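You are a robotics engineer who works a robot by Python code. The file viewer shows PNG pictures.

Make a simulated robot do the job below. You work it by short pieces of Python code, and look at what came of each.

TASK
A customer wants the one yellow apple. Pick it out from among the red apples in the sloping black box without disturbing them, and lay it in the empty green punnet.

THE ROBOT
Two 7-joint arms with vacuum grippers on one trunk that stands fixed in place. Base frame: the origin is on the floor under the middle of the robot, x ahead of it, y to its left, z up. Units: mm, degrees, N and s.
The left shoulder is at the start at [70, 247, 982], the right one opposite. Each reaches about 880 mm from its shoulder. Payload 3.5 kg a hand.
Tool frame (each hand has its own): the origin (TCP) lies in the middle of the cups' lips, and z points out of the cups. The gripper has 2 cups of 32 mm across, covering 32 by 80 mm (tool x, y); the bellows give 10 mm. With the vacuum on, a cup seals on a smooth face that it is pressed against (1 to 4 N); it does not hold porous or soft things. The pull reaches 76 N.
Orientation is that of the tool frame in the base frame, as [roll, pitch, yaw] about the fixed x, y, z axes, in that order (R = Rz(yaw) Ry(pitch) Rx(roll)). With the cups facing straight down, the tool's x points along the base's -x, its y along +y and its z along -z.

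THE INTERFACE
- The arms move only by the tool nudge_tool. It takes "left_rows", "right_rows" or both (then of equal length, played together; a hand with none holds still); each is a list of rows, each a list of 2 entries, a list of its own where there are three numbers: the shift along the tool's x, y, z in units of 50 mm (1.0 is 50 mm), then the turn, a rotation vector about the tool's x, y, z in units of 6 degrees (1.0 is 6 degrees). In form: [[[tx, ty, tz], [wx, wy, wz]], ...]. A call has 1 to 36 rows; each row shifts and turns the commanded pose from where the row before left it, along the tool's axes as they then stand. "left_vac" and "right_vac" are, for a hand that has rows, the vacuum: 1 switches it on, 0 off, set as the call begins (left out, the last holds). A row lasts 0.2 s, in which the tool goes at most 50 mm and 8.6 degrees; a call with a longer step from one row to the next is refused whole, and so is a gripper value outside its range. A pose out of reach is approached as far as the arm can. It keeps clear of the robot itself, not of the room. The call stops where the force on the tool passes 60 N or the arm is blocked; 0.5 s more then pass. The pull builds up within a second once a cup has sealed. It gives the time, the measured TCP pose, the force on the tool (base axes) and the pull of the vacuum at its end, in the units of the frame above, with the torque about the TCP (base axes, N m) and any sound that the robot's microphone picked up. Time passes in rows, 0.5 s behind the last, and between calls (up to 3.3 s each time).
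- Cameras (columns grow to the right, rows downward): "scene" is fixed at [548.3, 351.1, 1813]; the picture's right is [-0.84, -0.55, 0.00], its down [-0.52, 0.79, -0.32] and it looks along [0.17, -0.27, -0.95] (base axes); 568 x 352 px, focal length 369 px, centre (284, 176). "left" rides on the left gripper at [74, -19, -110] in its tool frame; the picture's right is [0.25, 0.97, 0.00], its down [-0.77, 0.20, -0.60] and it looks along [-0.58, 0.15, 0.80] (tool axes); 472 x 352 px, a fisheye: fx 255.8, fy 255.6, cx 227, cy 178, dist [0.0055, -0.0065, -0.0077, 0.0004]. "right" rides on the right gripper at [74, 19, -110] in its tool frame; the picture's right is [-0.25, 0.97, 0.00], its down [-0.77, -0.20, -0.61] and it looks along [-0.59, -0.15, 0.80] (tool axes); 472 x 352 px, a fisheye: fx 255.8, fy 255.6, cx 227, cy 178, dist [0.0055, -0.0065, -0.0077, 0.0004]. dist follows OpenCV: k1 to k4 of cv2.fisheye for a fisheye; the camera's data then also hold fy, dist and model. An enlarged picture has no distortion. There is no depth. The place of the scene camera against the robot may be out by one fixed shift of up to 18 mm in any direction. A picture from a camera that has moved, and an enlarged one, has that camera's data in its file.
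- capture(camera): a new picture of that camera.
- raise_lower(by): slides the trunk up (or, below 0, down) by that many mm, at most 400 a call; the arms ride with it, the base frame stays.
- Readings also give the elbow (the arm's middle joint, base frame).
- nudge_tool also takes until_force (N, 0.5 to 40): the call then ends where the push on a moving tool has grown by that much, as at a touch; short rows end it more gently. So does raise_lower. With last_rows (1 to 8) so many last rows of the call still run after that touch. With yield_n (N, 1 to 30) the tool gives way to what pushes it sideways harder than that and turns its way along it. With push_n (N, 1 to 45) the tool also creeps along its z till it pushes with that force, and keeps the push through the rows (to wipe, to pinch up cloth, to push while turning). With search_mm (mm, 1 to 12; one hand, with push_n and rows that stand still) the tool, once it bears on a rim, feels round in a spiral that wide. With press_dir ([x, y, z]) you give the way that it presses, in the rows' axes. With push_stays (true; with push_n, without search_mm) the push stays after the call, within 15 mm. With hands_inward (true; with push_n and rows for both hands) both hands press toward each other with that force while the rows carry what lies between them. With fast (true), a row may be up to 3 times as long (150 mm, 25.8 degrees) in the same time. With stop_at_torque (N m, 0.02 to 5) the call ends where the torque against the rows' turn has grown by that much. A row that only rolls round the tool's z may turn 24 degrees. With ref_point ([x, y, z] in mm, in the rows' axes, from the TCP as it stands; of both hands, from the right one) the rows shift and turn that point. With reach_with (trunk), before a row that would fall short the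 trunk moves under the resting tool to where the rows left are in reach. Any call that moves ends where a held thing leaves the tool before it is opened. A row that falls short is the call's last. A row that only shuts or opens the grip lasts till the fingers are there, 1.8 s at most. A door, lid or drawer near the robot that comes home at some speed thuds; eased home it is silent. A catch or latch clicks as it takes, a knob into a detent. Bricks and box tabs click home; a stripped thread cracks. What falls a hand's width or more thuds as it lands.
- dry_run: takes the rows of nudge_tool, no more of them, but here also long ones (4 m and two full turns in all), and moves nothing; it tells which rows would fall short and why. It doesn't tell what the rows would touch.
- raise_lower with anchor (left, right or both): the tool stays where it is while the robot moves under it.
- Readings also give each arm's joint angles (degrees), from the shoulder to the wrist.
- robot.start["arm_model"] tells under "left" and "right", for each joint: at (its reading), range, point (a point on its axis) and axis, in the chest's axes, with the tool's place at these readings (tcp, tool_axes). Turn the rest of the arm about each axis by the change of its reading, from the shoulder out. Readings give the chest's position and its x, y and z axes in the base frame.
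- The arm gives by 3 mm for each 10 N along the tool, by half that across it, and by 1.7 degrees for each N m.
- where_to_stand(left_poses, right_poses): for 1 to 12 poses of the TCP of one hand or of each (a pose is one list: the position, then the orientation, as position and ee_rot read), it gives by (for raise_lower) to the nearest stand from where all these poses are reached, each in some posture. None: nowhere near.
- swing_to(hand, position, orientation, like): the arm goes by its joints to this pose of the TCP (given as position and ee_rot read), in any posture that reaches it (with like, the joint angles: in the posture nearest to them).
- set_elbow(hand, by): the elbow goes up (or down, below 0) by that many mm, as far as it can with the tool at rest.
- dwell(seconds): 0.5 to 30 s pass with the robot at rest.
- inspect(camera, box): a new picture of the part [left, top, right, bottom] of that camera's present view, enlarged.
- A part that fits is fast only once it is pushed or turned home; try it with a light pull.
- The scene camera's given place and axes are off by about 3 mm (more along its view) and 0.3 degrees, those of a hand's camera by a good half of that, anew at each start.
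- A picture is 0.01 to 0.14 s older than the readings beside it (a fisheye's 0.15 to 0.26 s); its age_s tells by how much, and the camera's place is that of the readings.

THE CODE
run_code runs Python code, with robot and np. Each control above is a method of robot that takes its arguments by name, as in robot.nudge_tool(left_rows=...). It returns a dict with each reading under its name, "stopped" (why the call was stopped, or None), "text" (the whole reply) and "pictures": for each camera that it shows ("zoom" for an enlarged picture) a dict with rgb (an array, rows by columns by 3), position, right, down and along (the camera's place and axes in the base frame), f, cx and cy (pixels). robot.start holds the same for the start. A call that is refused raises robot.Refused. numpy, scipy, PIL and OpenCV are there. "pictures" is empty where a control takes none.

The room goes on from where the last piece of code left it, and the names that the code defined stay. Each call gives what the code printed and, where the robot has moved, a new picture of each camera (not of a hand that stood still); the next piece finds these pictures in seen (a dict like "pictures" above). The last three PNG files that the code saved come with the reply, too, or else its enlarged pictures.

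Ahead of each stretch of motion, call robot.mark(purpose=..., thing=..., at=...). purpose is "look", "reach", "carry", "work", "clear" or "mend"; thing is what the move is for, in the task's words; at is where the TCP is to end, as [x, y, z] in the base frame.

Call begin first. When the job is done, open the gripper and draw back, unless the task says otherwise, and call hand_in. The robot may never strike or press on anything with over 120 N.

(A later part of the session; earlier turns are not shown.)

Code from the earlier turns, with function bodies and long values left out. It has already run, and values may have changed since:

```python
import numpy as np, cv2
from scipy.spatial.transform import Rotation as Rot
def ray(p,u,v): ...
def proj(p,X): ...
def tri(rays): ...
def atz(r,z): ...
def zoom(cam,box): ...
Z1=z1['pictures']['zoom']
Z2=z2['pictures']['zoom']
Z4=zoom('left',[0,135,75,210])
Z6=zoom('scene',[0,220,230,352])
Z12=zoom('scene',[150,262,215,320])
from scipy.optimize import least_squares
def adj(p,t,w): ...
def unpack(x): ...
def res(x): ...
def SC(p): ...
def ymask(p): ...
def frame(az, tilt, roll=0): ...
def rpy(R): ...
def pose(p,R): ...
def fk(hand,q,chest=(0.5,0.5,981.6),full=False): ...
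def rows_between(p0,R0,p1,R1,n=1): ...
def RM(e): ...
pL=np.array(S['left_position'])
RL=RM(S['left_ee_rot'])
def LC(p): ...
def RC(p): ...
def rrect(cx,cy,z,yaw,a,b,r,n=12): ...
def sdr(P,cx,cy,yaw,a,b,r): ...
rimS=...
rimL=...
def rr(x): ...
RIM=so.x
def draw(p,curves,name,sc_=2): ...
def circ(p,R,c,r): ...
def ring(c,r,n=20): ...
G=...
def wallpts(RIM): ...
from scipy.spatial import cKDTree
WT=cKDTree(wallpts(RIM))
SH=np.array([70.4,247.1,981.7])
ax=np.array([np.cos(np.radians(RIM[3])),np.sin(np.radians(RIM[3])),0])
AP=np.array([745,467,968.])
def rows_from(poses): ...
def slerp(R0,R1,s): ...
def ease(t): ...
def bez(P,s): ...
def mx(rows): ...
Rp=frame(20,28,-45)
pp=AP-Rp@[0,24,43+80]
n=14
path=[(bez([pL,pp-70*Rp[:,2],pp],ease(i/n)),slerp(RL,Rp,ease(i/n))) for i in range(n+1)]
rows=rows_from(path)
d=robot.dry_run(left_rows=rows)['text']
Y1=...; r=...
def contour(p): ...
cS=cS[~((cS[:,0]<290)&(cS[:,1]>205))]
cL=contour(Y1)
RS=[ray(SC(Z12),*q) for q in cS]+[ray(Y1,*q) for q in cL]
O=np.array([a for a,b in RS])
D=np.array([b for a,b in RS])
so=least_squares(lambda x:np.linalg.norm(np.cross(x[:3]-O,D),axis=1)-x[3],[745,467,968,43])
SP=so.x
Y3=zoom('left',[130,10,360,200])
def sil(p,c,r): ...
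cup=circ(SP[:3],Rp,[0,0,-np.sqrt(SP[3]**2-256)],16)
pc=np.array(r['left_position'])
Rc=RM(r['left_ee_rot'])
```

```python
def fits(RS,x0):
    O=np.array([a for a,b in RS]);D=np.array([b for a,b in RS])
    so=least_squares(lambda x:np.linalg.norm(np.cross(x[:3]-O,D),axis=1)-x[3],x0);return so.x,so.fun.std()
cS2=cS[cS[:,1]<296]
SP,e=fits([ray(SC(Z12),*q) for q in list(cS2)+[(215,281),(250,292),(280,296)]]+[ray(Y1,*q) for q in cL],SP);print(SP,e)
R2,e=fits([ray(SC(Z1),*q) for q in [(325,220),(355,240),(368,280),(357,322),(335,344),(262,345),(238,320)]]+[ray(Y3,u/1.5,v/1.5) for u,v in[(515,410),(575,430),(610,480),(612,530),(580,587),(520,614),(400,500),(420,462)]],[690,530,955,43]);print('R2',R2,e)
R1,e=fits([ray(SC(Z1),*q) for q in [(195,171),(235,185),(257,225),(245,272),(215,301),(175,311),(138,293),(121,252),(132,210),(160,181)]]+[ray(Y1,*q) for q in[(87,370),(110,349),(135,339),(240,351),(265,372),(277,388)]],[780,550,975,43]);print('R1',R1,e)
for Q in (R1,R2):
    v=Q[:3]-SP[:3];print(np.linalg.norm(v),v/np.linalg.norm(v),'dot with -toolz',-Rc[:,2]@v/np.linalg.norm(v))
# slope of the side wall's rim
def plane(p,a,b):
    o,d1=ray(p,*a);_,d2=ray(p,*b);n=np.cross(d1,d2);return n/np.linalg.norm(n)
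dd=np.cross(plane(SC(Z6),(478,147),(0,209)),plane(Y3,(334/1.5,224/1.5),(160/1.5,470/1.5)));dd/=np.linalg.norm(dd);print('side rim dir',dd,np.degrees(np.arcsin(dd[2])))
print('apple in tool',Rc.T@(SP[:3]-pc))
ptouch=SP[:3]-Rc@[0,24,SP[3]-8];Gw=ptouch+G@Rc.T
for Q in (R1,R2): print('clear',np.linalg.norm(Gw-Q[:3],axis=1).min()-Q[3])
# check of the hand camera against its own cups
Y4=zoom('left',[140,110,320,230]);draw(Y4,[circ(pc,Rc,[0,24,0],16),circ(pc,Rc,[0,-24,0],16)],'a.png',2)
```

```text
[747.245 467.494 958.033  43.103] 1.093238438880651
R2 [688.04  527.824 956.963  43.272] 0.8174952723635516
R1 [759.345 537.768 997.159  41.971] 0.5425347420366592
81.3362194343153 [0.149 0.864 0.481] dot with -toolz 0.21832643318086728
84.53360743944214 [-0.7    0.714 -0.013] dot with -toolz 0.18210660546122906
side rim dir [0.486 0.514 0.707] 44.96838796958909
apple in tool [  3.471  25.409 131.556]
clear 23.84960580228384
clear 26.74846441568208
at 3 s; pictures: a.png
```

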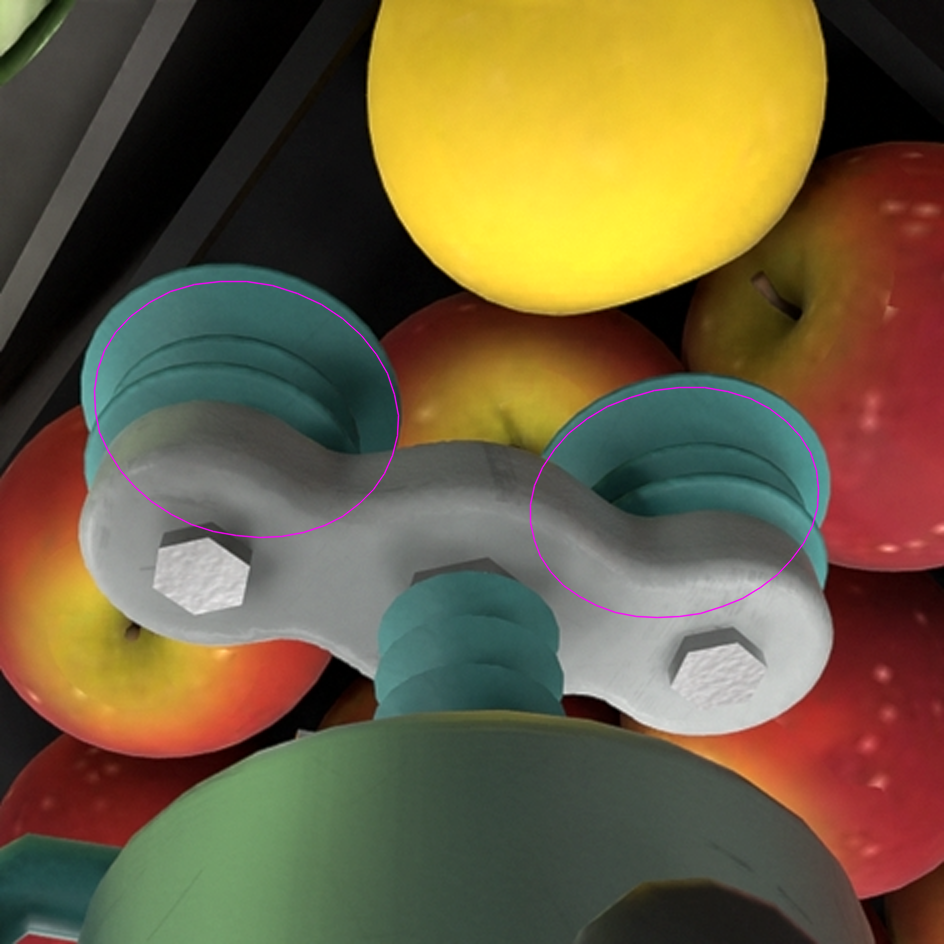

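```python
steps=[6,10,12,12,12,10,8,6,4]+[2.5]*8
rows=[[[(3.5*s/80 if i<9 else 0)/50,(1.4*s/80 if i<9 else 0)/50,s/50],[0,0,0]] for i,s in enumerate(steps)]
robot.mark(purpose='reach',thing='yellow apple',at=[float(v) for v in SP[:3]-Rc@[0,24,39]])
r=robot.nudge_tool(left_rows=rows,left_vac=1,until_force=2.5);print(r['text'],r['stopped'])
pc=np.array(r['left_position']);Rc=RM(r['left_ee_rot']);print('apple in tool',Rc.T@(SP[:3]-pc))
Y5=zoom('left',[150,40,370,240]);Y6=zoom('scene',[120,240,240,352])
```

```text
t: 8.4
left_position: [749.2, 449.8, 1000.6]
left_ee_rot: [-160.8, 19.4, -111.5]
left_wrist_force: [1.3, -0.3, 0.2]
left_wrist_torque: [0.35, 0.72, 0.25]
left_pull: 37.7
left_joint angles: [132.0, 10.1, -15.4, 50.8, -3.7, -53.6, 52.2]
left_elbow: [350.8, 318.3, 1192.4]
right_position: [453.5, -68.5, 1140.5]
right_ee_rot: [179.8, -0.1, 180.0]
right_wrist_force: [0.2, -0.2, 0.0]
right_wrist_torque: [0.0, -0.03, 0.04]
right_pull: 0.0
right_joint angles: [168.9, -3.4, 34.5, 83.2, 38.8, -84.5, -4.2]
right_elbow: [163.5, -207.5, 1326.8]
left joints allow a turn about the tool's z of: [280.0, -180.0]
trunk travel left (down, up): [-478.0, 362.0]
chest position: [0.5, 0.5, 981.6]
chest axes: [[1.0, 0.0, -0.0002], [0.0, 1.0, -0.0001], [0.0002, 0.0001, 1.0]]
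stopped in row 16 (left hand): the force on the tool changed by as much as was asked; the commanded pose now lies on the row's line, as far along as the tool got stopped in row 16 (left hand): the force on the tool changed by as much as was asked; the commanded pose now lies on the row's line, as far along as the tool got
apple in tool [-0.713 22.766 40.125]
at 8 s; pictures: scene, left, 051_zoom.png, 052_zoom.png
```

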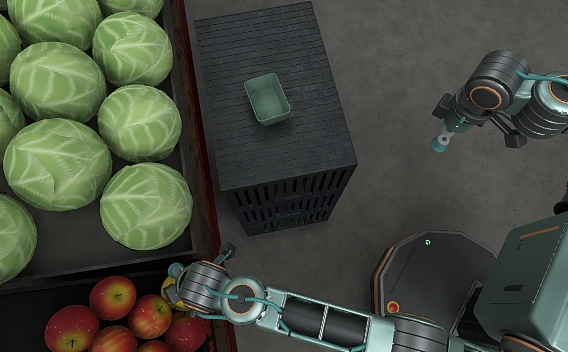

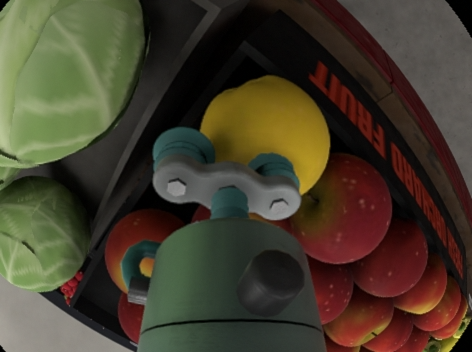

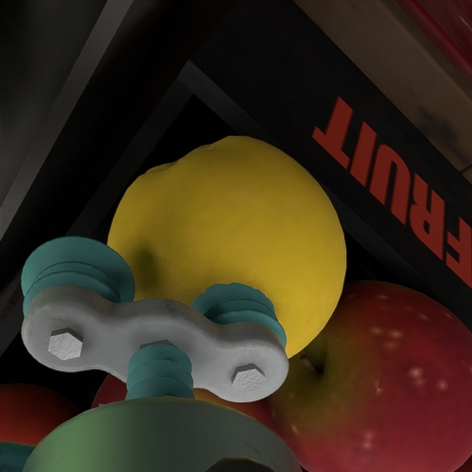

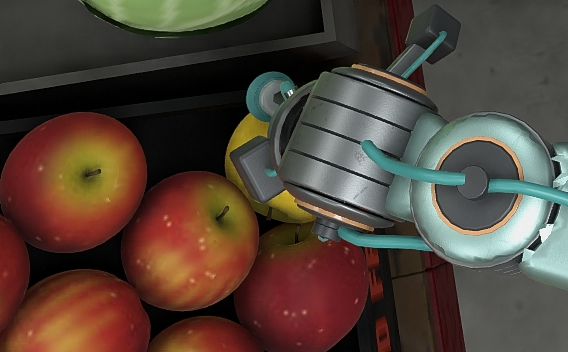

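```python
th=np.radians(35);hs=np.array([.707,.707,0]);side=np.array([.707,-.707,0])
nrm=-np.sin(th)*hs+[0,0,np.cos(th)];dn=-np.cos(th)*hs-[0,0,np.sin(th)]
d=nrm+0.06*side+0.10*dn;d/=np.linalg.norm(d);print(d,[d@(Q[:3]-SP[:3])/83 for Q in(R1,R2)])
cum=np.r_[0,np.cumsum([1.5,2.5,3.5,4.5,6,7,9,11,13,13,10,6,3])]
path=[(pc+d*s,Rc) for s in cum];rows=rows_from(path)
dr=robot.dry_run(left_rows=rows)['text'];print(dr)
if 'every row' in dr:
    robot.mark(purpose='carry',thing='yellow apple',at=[float(v) for v in path[-1][0]])
    r=robot.nudge_tool(left_rows=rows);print(r['text'],r['stopped'])
    pc=np.array(r['left_position']);Rc=RM(r['left_ee_rot'])
    Y7=zoom('left',[180,55,350,225]);Y8=zoom('scene',[120,240,240,352])
```

```text
[-0.418 -0.502  0.757] [np.float64(-0.12968730379186727), np.float64(-0.07667890683008152)]
every row is in reach
t: 11.5
left_position: [709.6, 403.7, 1069.0]
left_ee_rot: [-159.7, 19.5, -111.5]
left_wrist_force: [0.1, -0.7, -2.9]
left_wrist_torque: [0.26, 0.74, 0.31]
left_pull: 37.8
left_joint angles: [144.1, 5.4, -14.8, 61.7, -2.4, -54.5, 53.2]
left_elbow: [300.4, 288.3, 1251.5]
right_position: [453.5, -68.4, 1140.5]
right_ee_rot: [179.9, -0.1, 180.0]
right_wrist_force: [0.6, -0.4, -0.3]
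right_wrist_torque: [0.0, 0.0, -0.03]
right_pull: 0.2
right_joint angles: [168.9, -3.4, 34.5, 83.2, 38.8, -84.5, -4.2]
right_elbow: [163.5, -207.5, 1326.8]
left joints allow a turn about the tool's z of: [290.0, -190.0]
trunk travel left (down, up): [-478.0, 362.0]
chest position: [0.6, 0.5, 981.6]
chest axes: [[1.0, 0.0, -0.0002], [0.0, 1.0, -0.0001], [0.0002, 0.0001, 1.0]] None
at 11 s; pictures: scene, left, 056_zoom.png, 057_zoom.png
```

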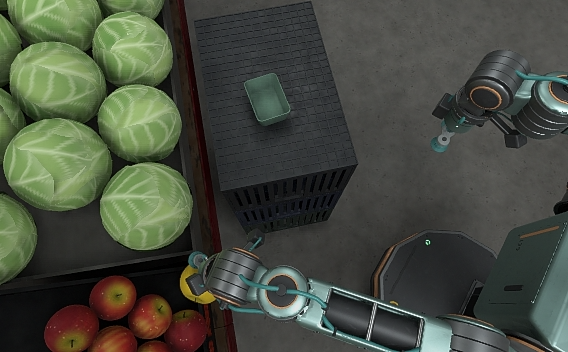

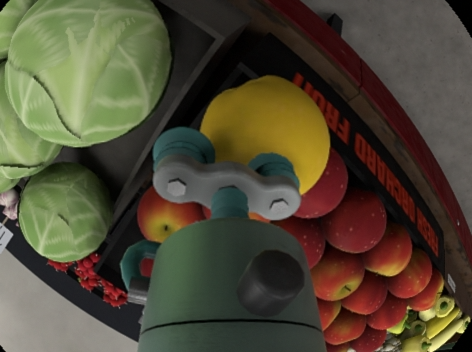

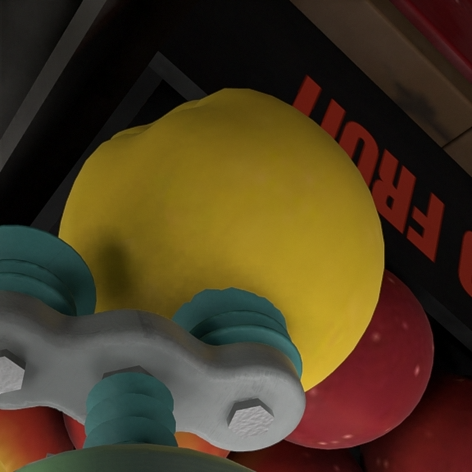

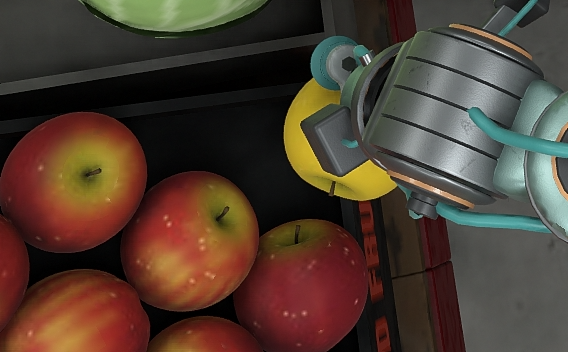

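```python
c7=contour(Y7);k=(c7[:,1]<222)|((c7[:,0]>315)&(c7[:,1]<385));c7=c7[k]
RS=[ray(Y7,*q) for q in c7]+[ray(SC(Y8),*q) for q in [(310,80),(296,96),(287,116),(284,136),(288,158),(300,176),(318,190),(345,198),(368,200),(390,192)]]*2
F,e=fits(RS,np.r_[pc+Rc@[0,24,38],43]);AT=Rc.T@(F[:3]-pc);print(F,e,'in tool',AT)
draw(Y7,[sil(Y7,F[:3],F[3])],'a.png',1.5);draw(SC(Y8),[sil(SC(Y8),F[:3],F[3]),circ(pc,Rc,[0,-24,0],16)],'b.png',1.5)
best=[]
for s in (0,4,8):
    Ap=np.array([RIM[0],RIM[1],856])+s*ax
    for tilt in range(60,80,2):
        for az_ in (-36,-32,-28,-21):
            for roll in (-45,-52,-60):
                R=frame(az_,tilt,roll);p=Ap-R@AT
                dd=np.linalg.norm(p-190*R[:,2]-SH)
                if dd<684: best.append((round(WT.query(p+G@R.T)[0].min(),1),s,tilt,az_,roll,round(dd,1)))
best.sort(reverse=True);print(np.array(best[:16]))
```

```text
[ 704.679  421.924 1027.347   43.231] 0.9051562438535709 in tool [-0.379 25.935 37.663]
[[ 15.9   8.   70.  -21.  -60.  682.9]
 [ 15.7   8.   70.  -21.  -52.  682.4]
 [ 15.5   8.   68.  -28.  -45.  683.8]
 [ 15.2   8.   72.  -21.  -60.  679.9]
 [ 14.9   8.   70.  -28.  -60.  682.6]
 [ 14.8   8.   70.  -28.  -52.  681.6]
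 [ 14.7   8.   70.  -28.  -45.  680.6]
 [ 14.6   8.   72.  -21.  -52.  679.5]
 [ 14.4   8.   70.  -32.  -52.  682.9]
 [ 14.3   8.   74.  -21.  -60.  677.3]
 [ 14.3   8.   70.  -32.  -45.  681.8]
 [ 14.    8.   74.  -21.  -52.  676.9]
 [ 14.    8.   72.  -28.  -60.  679.6]
 [ 13.9   8.   72.  -28.  -52.  678.7]
 [ 13.9   8.   70.  -21.  -45.  681.8]
 [ 13.8   8.   72.  -28.  -45.  677.9]]
at 11 s; pictures: a.png, b.png
```

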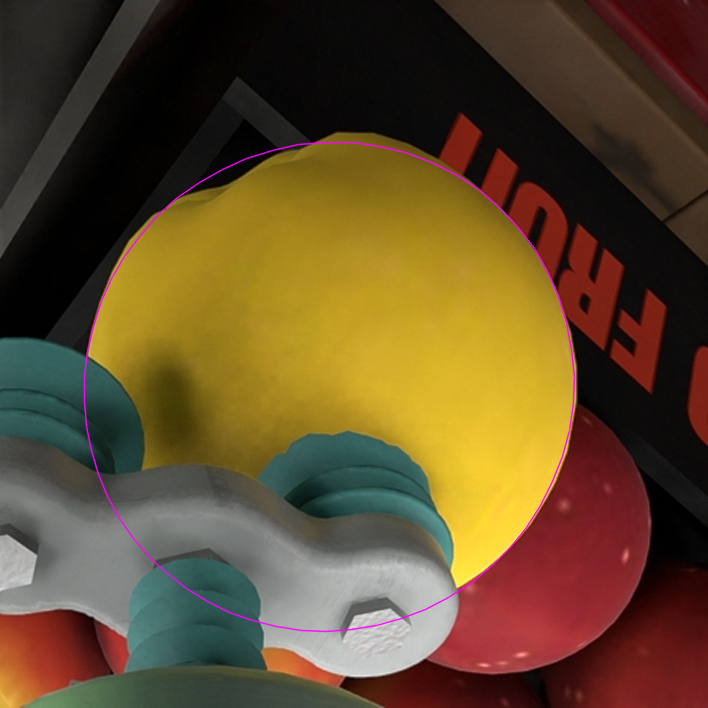

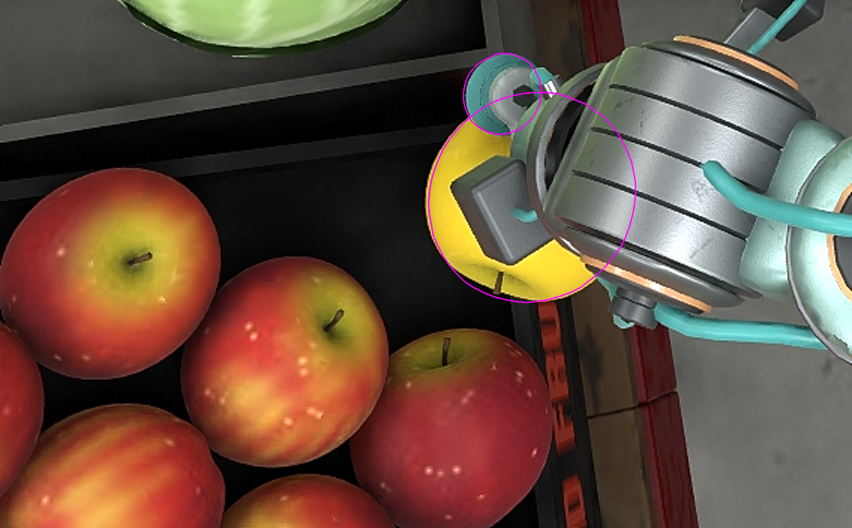

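```python
Rq=frame(-28,70,-45);Ap=np.array([RIM[0],RIM[1],856])+4*ax;Ah=Ap+[0,0,82]
A0=pc+Rc@AT;n=22
ctrl=[A0,A0+[15,-170,10],Ah+[-30,70,62],Ah]
ss=np.linspace(0,1,400);cv=np.array([bez(ctrl,s) for s in ss]);al=np.r_[0,np.cumsum(np.linalg.norm(np.diff(cv,axis=0),axis=1))];al/=al[-1]
path=[]
for i in range(n+1):
    e=ease(i/n);R=slerp(Rc,Rq,ease(i/(n-2)));path.append((bez(ctrl,np.interp(e,al,ss))-R@AT,R))
print([int(np.linalg.norm(p-190*R[:,2]-SH)) for p,R in path])
rows=rows_from(path);print(mx(rows))
down=rows_from([(path[-1][0]-[0,0,z],Rq) for z in (0,20,40,60,80,92)])
dr=robot.dry_run(left_rows=rows+down)['text'];print(dr)
if 'every row' in dr:
    robot.mark(purpose='carry',thing='yellow apple',at=[float(v) for v in path[-1][0]])
    r=robot.nudge_tool(left_rows=rows);print(r['text'],r['stopped'])
    pc=np.array(r['left_position']);Rc=RM(r['left_ee_rot']);print(path[-1][0],rpy(Rq),'apple',pc+Rc@AT,Ah)
    P1=zoom('scene',[215,45,325,145]);P2=zoom('left',[170,40,440,290]);P3=zoom('right',[245,195,335,285])
```

```text
[624, 622, 618, 611, 604, 596, 588, 582, 578, 576, 576, 579, 585, 594, 604, 616, 629, 641, 653, 663, 671, 676, 678]
(np.float64(35.13283161032713), np.float64(4.720306792043198))
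every row is in reach
t: 16.3
left_position: [860.7, -76.1, 970.0]
left_ee_rot: [-116.9, 41.8, -136.3]
left_wrist_force: [-0.7, -0.1, -2.0]
left_wrist_torque: [0.47, 0.56, 0.58]
left_pull: 37.9
left_joint angles: [112.1, -19.1, 5.0, 34.0, -8.4, -6.3, 45.3]
left_elbow: [393.1, 128.0, 1077.0]
right_position: [453.7, -68.4, 1140.3]
right_ee_rot: [179.8, -0.1, 180.0]
right_wrist_force: [0.2, 0.4, 0.5]
right_wrist_torque: [0.0, -0.01, -0.03]
right_pull: 0.0
right_joint angles: [168.9, -3.5, 34.4, 83.1, 38.8, -84.6, -4.2]
right_elbow: [164.4, -208.6, 1325.2]
left joints allow a turn about the tool's z of: [40.0, -260.0]
trunk travel left (down, up): [-478.0, 362.0]
chest position: [0.3, 1.4, 981.7]
chest axes: [[1.0, 0.0, -0.0004], [0.0, 1.0, -0.0001], [0.0004, 0.0001, 1.0]] None
[859.751 -77.637 967.862] [-117.236   41.641 -136.882] apple [895.359 -73.207 940.308] [894.278 -74.922 938.   ]
at 16 s; pictures: scene, left, 061_zoom.png, 062_zoom.png, 063_zoom.png
```

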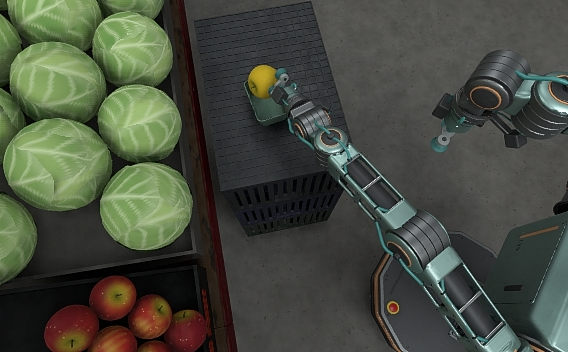

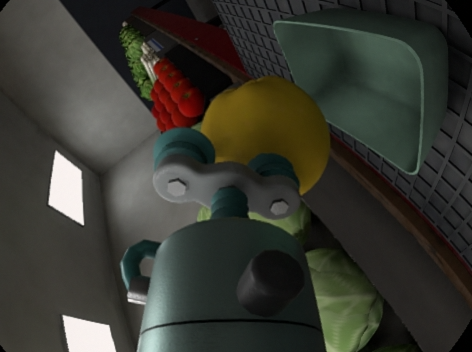

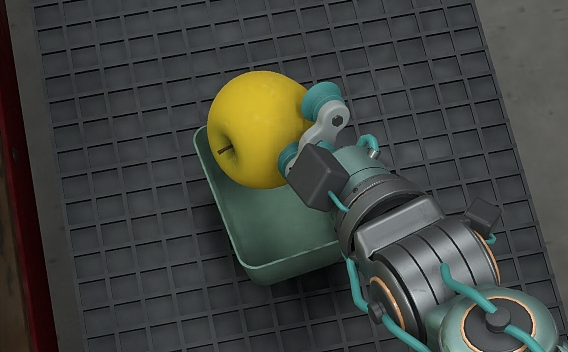

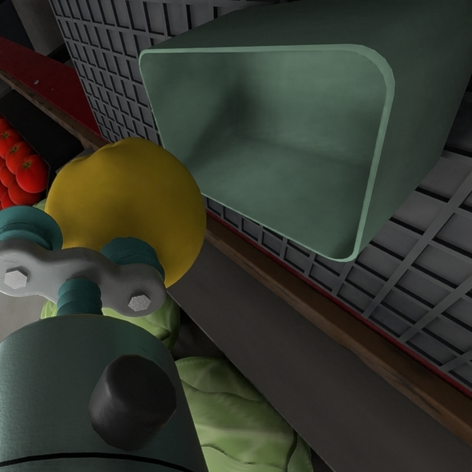

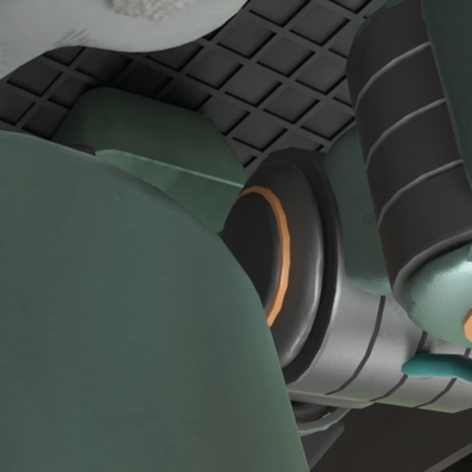

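```python
rimP=[(141,62),(150,51),(250,48),(345,47),(372,54),(387,72),(388,100),(375,165),(361,230),(353,257),(335,258),(270,228),(210,198),(165,145),(152,100)]
def rr2(x):
    out=[]
    for p,pts,w in((SC(Z2),rimS,.6),(LC(Z4),rimL,.4),(P2,rimP,1)):
        P=np.array([atz(ray(p,*q),x[2]) for q in pts]);out+=list(w*sdr(P,x[0],x[1],*x[3:]))
    return np.array(out)
so=least_squares(rr2,RIM);RIM2=so.x;print(RIM,RIM2,so.fun)
def rr3(x):
    P=np.array([atz(ray(P2,*q),x[2]) for q in rimP]);return sdr(P,x[0],x[1],x[3],*RIM[4:])
so=least_squares(rr3,RIM[:4]);RIM3=np.r_[so.x,RIM[4:]];print(RIM3,so.fun)
c1=contour(P1);c1=c1[(c1[:,0]<272)|(c1[:,1]<88)]
RS=[ray(SC(P1),*q) for q in c1]+[ray(P2,*q) for q in [(46,200),(54,176),(70,159),(100,147),(130,138),(160,145),(185,166),(201,193),(206,220),(201,246),(188,270),(170,286)]]*2
F,e=fits(RS,np.r_[pc+Rc@AT,43]);print(F,e,Rc.T@(F[:3]-pc))
ay=np.array([-ax[1],ax[0],0])
for Rm in (RIM,RIM2,RIM3):
    for Aa in (F[:3],pc+Rc@AT): print('along, across, above',round((Aa-Rm[:3])@ax,1),round((Aa-Rm[:3])@ay,1),round(Aa[2]-Rm[2],1))
draw(P2,[rrect(*RIM3),sil(P2,F[:3],F[3]),rrect(RIM3[0],RIM3[1],RIM3[2]-60,RIM3[3],59,38,12)],'a.png',1.8)
draw(SC(P1),[rrect(*RIM3),sil(SC(P1),F[:3],F[3])],'b.png',1.8)
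```

```text
[891.048 -72.562 872.836 -36.151  68.929  48.331  11.686] [892.378 -73.089 869.66  -36.138  67.941  48.759  12.852] [ 0.058  1.028  1.19   0.844 -0.122 -0.205  0.173  0.744  0.116  0.115
 -0.739 -0.813  0.196  0.487  0.663  1.262  2.634  1.874  1.025  0.061
 -0.247 -0.229 -0.241 -0.842 -1.123 -0.079 -0.007 -0.482 -0.437 -0.194
  0.16   0.305  0.158  0.019 -0.77   0.502  1.02  -0.89  -2.272]
[894.49  -72.46  868.137 -36.023  68.929  48.331  11.686] [-0.346  1.391  1.32   0.767 -0.106 -0.536 -0.346 -0.246 -0.461 -0.598
 -0.324  1.513  1.937 -0.224 -1.698]
[896.452 -73.767 940.462  43.284] 0.6233663032820881 [-0.782 25.547 38.767]
along, across, above 5.1 2.2 67.6
along, across, above 3.9 2.0 67.5
along, across, above 3.7 1.9 70.8
along, across, above 2.5 1.7 70.6
along, across, above 2.4 0.1 72.3
along, across, above 1.1 -0.1 72.2
at 16 s; pictures: a.png, b.png
```

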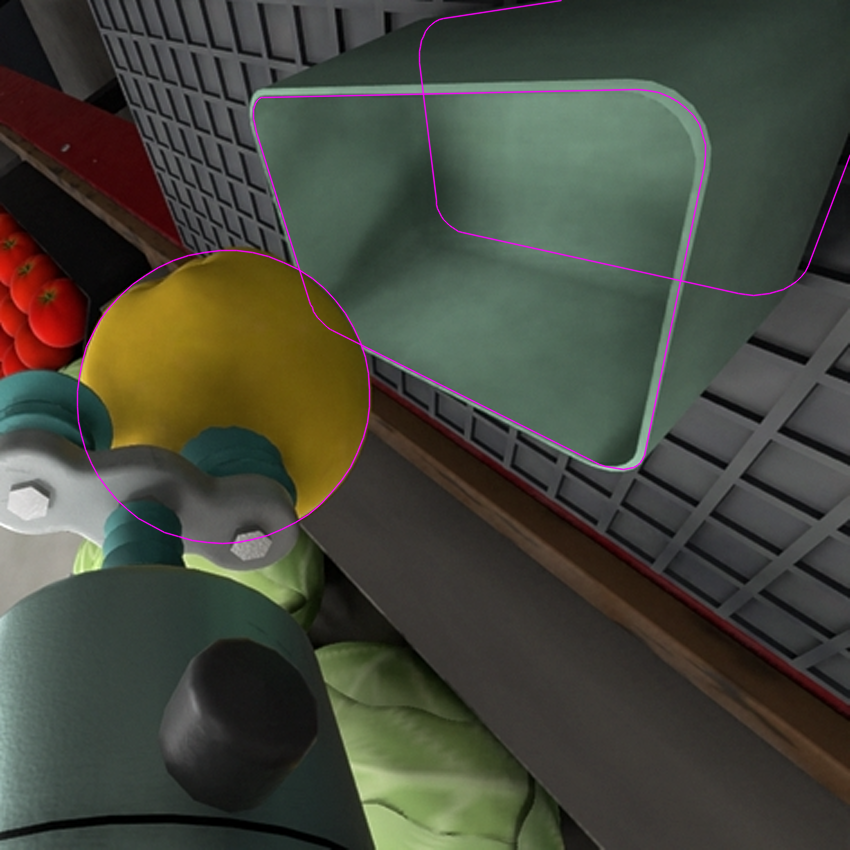

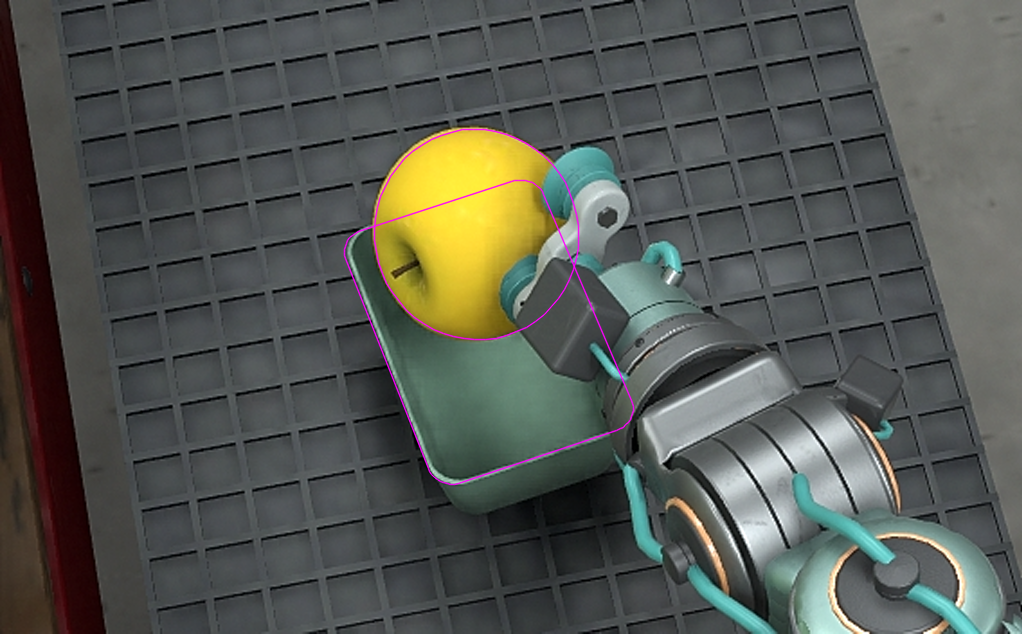

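```python
steps=[6,10,12,12,12,10,8,5]+[2]*9
cum=np.r_[0,np.cumsum(steps)]
lat=3*ax-1*ay
path=[(pc+lat*min(z/40,1)-[0,0,z],Rc) for z in cum];rows=rows_from(path)
WT=cKDTree(wallpts(RIM2));print('clear',WT.query(pc+lat-[0,0,87]+G@Rc.T)[0].min())
dr=robot.dry_run(left_rows=rows)['text'];print(dr)
if 'every row' in dr:
    robot.mark(purpose='carry',thing='yellow apple',at=[float(v) for v in pc+lat-[0,0,86]])
    r=robot.nudge_tool(left_rows=rows,until_force=2.3);print(r['text'])
    pc=np.array(r['left_position']);Rc=RM(r['left_ee_rot']);print('apple',pc+Rc@AT)
    P4=zoom('scene',[215,45,325,145]);P5=zoom('left',[150,30,420,280])
```

```text
clear 11.334328661888987
every row is in reach
t: 21.1
left_position: [862.7, -79.1, 886.6]
left_ee_rot: [-117.0, 41.7, -136.8]
left_wrist_force: [0.4, 0.1, -1.2]
left_wrist_torque: [0.44, 0.49, 0.54]
left_pull: 37.5
left_joint angles: [104.1, -19.4, 4.4, 32.7, -8.0, -0.6, 42.6]
left_elbow: [405.2, 125.4, 1033.7]
right_position: [453.6, -68.5, 1140.4]
right_ee_rot: [179.8, -0.1, 180.0]
right_wrist_force: [-0.7, 0.6, -0.1]
right_wrist_torque: [0.01, 0.02, 0.01]
right_pull: 0.0
right_joint angles: [168.9, -3.5, 34.4, 83.1, 38.8, -84.7, -4.2]
right_elbow: [164.4, -208.6, 1325.2]
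left joints allow a turn about the tool's z of: [230.0, -270.0]
trunk travel left (down, up): [-477.0, 363.0]
chest position: [0.2, 1.4, 981.6]
chest axes: [[1.0, 0.0, -0.0003], [0.0, 1.0, -0.0001], [0.0003, 0.0001, 1.0]]
stopped in row 15 (left hand): the force on the tool changed by as much as was asked; the commanded pose now lies on the row's line, as far along as the tool got
apple [897.316 -76.476 856.832]
at 21 s; pictures: scene, left, 067_zoom.png, 068_zoom.png
```

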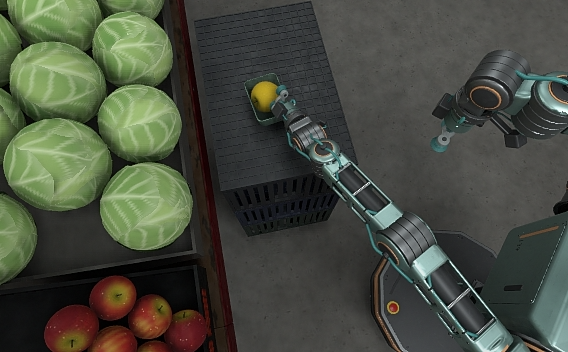

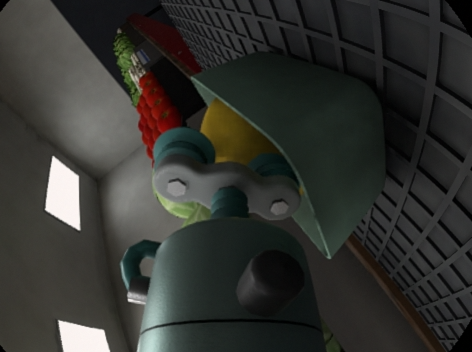

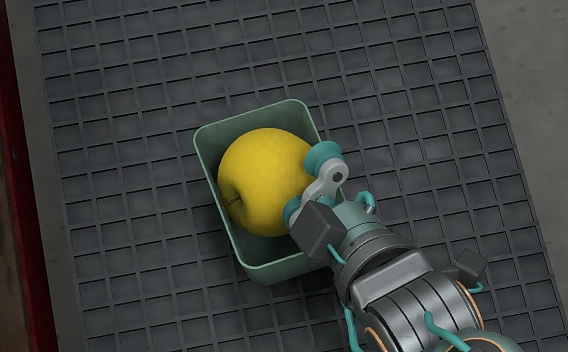

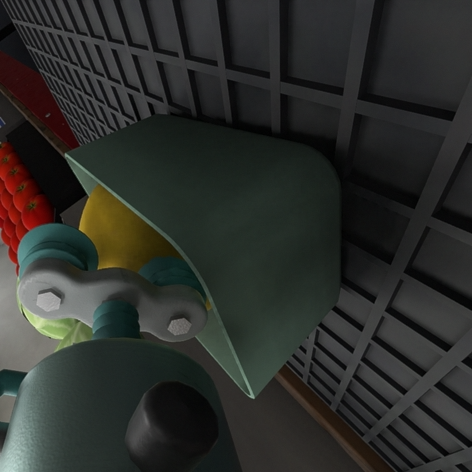

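```python
hb=-np.array([Rc[0,2],Rc[1,2],0]);hb/=np.linalg.norm(hb);up=np.array([0,0,1.])
ctrl=[pc,pc+22*hb+48*up,pc+60*hb+95*up,pc+120*hb+125*up];n=11
path=[(bez(ctrl,ease(i/n)),Rc) for i in range(n+1)]
print('rim clearance',[round(WT.query(p+G@R.T)[0].min()) for p,R in path])
rows=rows_from(path);dr=robot.dry_run(left_rows=rows)['text'];print(dr)
if 'every row' in dr:
    robot.mark(purpose='clear',thing='yellow apple',at=[float(v) for v in path[-1][0]])
    r=robot.nudge_tool(left_rows=[[[0,0,0],[0,0,0]]]*2,left_vac=0);print(r['left_pull'],r['left_wrist_force'],r['stopped'],r['text'][-200:])
    if r['left_pull']<1.5:
        r=robot.nudge_tool(left_rows=rows);print(r['text'])
    P6=zoom('scene',[220,55,320,145]);P7=zoom('scene',[0,220,230,352]);P8=zoom('left',[230,0,400,150])
```

```text
rim clearance [12, 11, 12, 21, 30, 47, 67, 88, 108, 124, 135, 139]
every row is in reach
0.0 [0.0, 0.0, -0.4] None urn about the tool's z of: [230.0, -270.0]
trunk travel left (down, up): [-477.0, 363.0]
chest position: [0.1, 1.2, 981.7]
chest axes: [[1.0, 0.0, -0.0001], [0.0, 1.0, 0.0002], [0.0001, -0.0002, 1.0]]
t: 24.6
left_position: [755.7, -23.8, 1010.4]
left_ee_rot: [-116.8, 41.7, -136.7]
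left_wrist_force: [0.4, 0.2, 0.1]
left_wrist_torque: [0.03, 0.0, -0.03]
left_pull: 0.1
left_joint angles: [139.1, -10.1, 16.5, 80.7, -7.6, 12.0, 37.2]
left_elbow: [324.5, 171.3, 1226.5]
right_position: [453.4, -68.5, 1140.5]
right_ee_rot: [179.8, -0.1, 180.0]
right_wrist_force: [0.6, 0.5, 0.4]
right_wrist_torque: [-0.01, 0.01, 0.02]
right_pull: 0.1
right_joint angles: [168.9, -3.4, 34.5, 83.2, 38.8, -84.6, -4.2]
right_elbow: [162.4, -205.3, 1327.2]
left joints allow a turn about the tool's z of: [20.0, -230.0]
trunk travel left (down, up): [-477.0, 363.0]
chest position: [0.1, 1.3, 982.2]
chest axes: [[1.0, 0.0, -0.0001], [0.0, 1.0, 0.0], [0.0001, 0.0, 1.0]]
at 25 s; pictures: scene, left, 073_zoom.png, 074_zoom.png, 075_zoom.png
```

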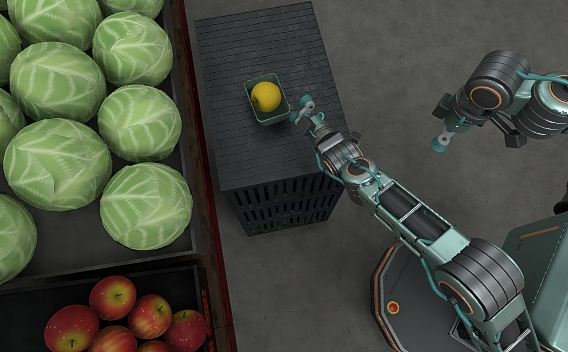

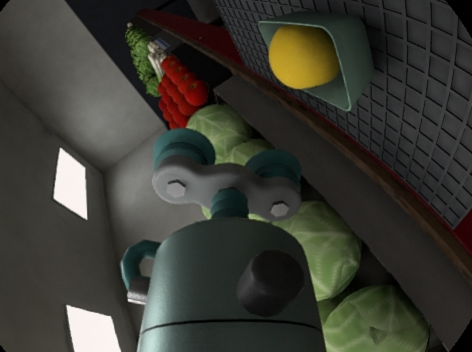

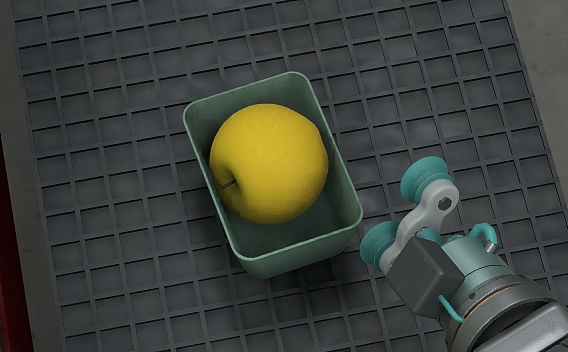

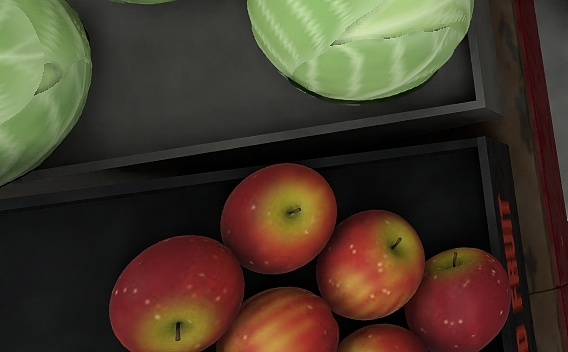

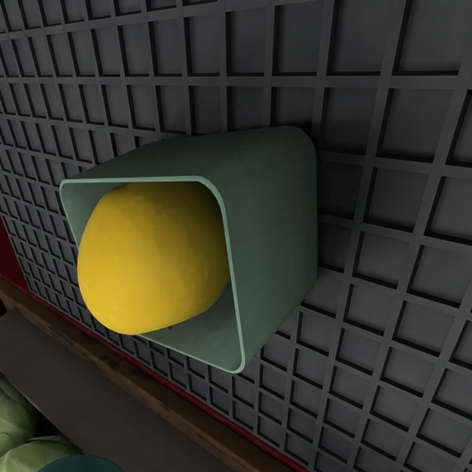

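Request:
hand_in()

```text
Handed in.
```

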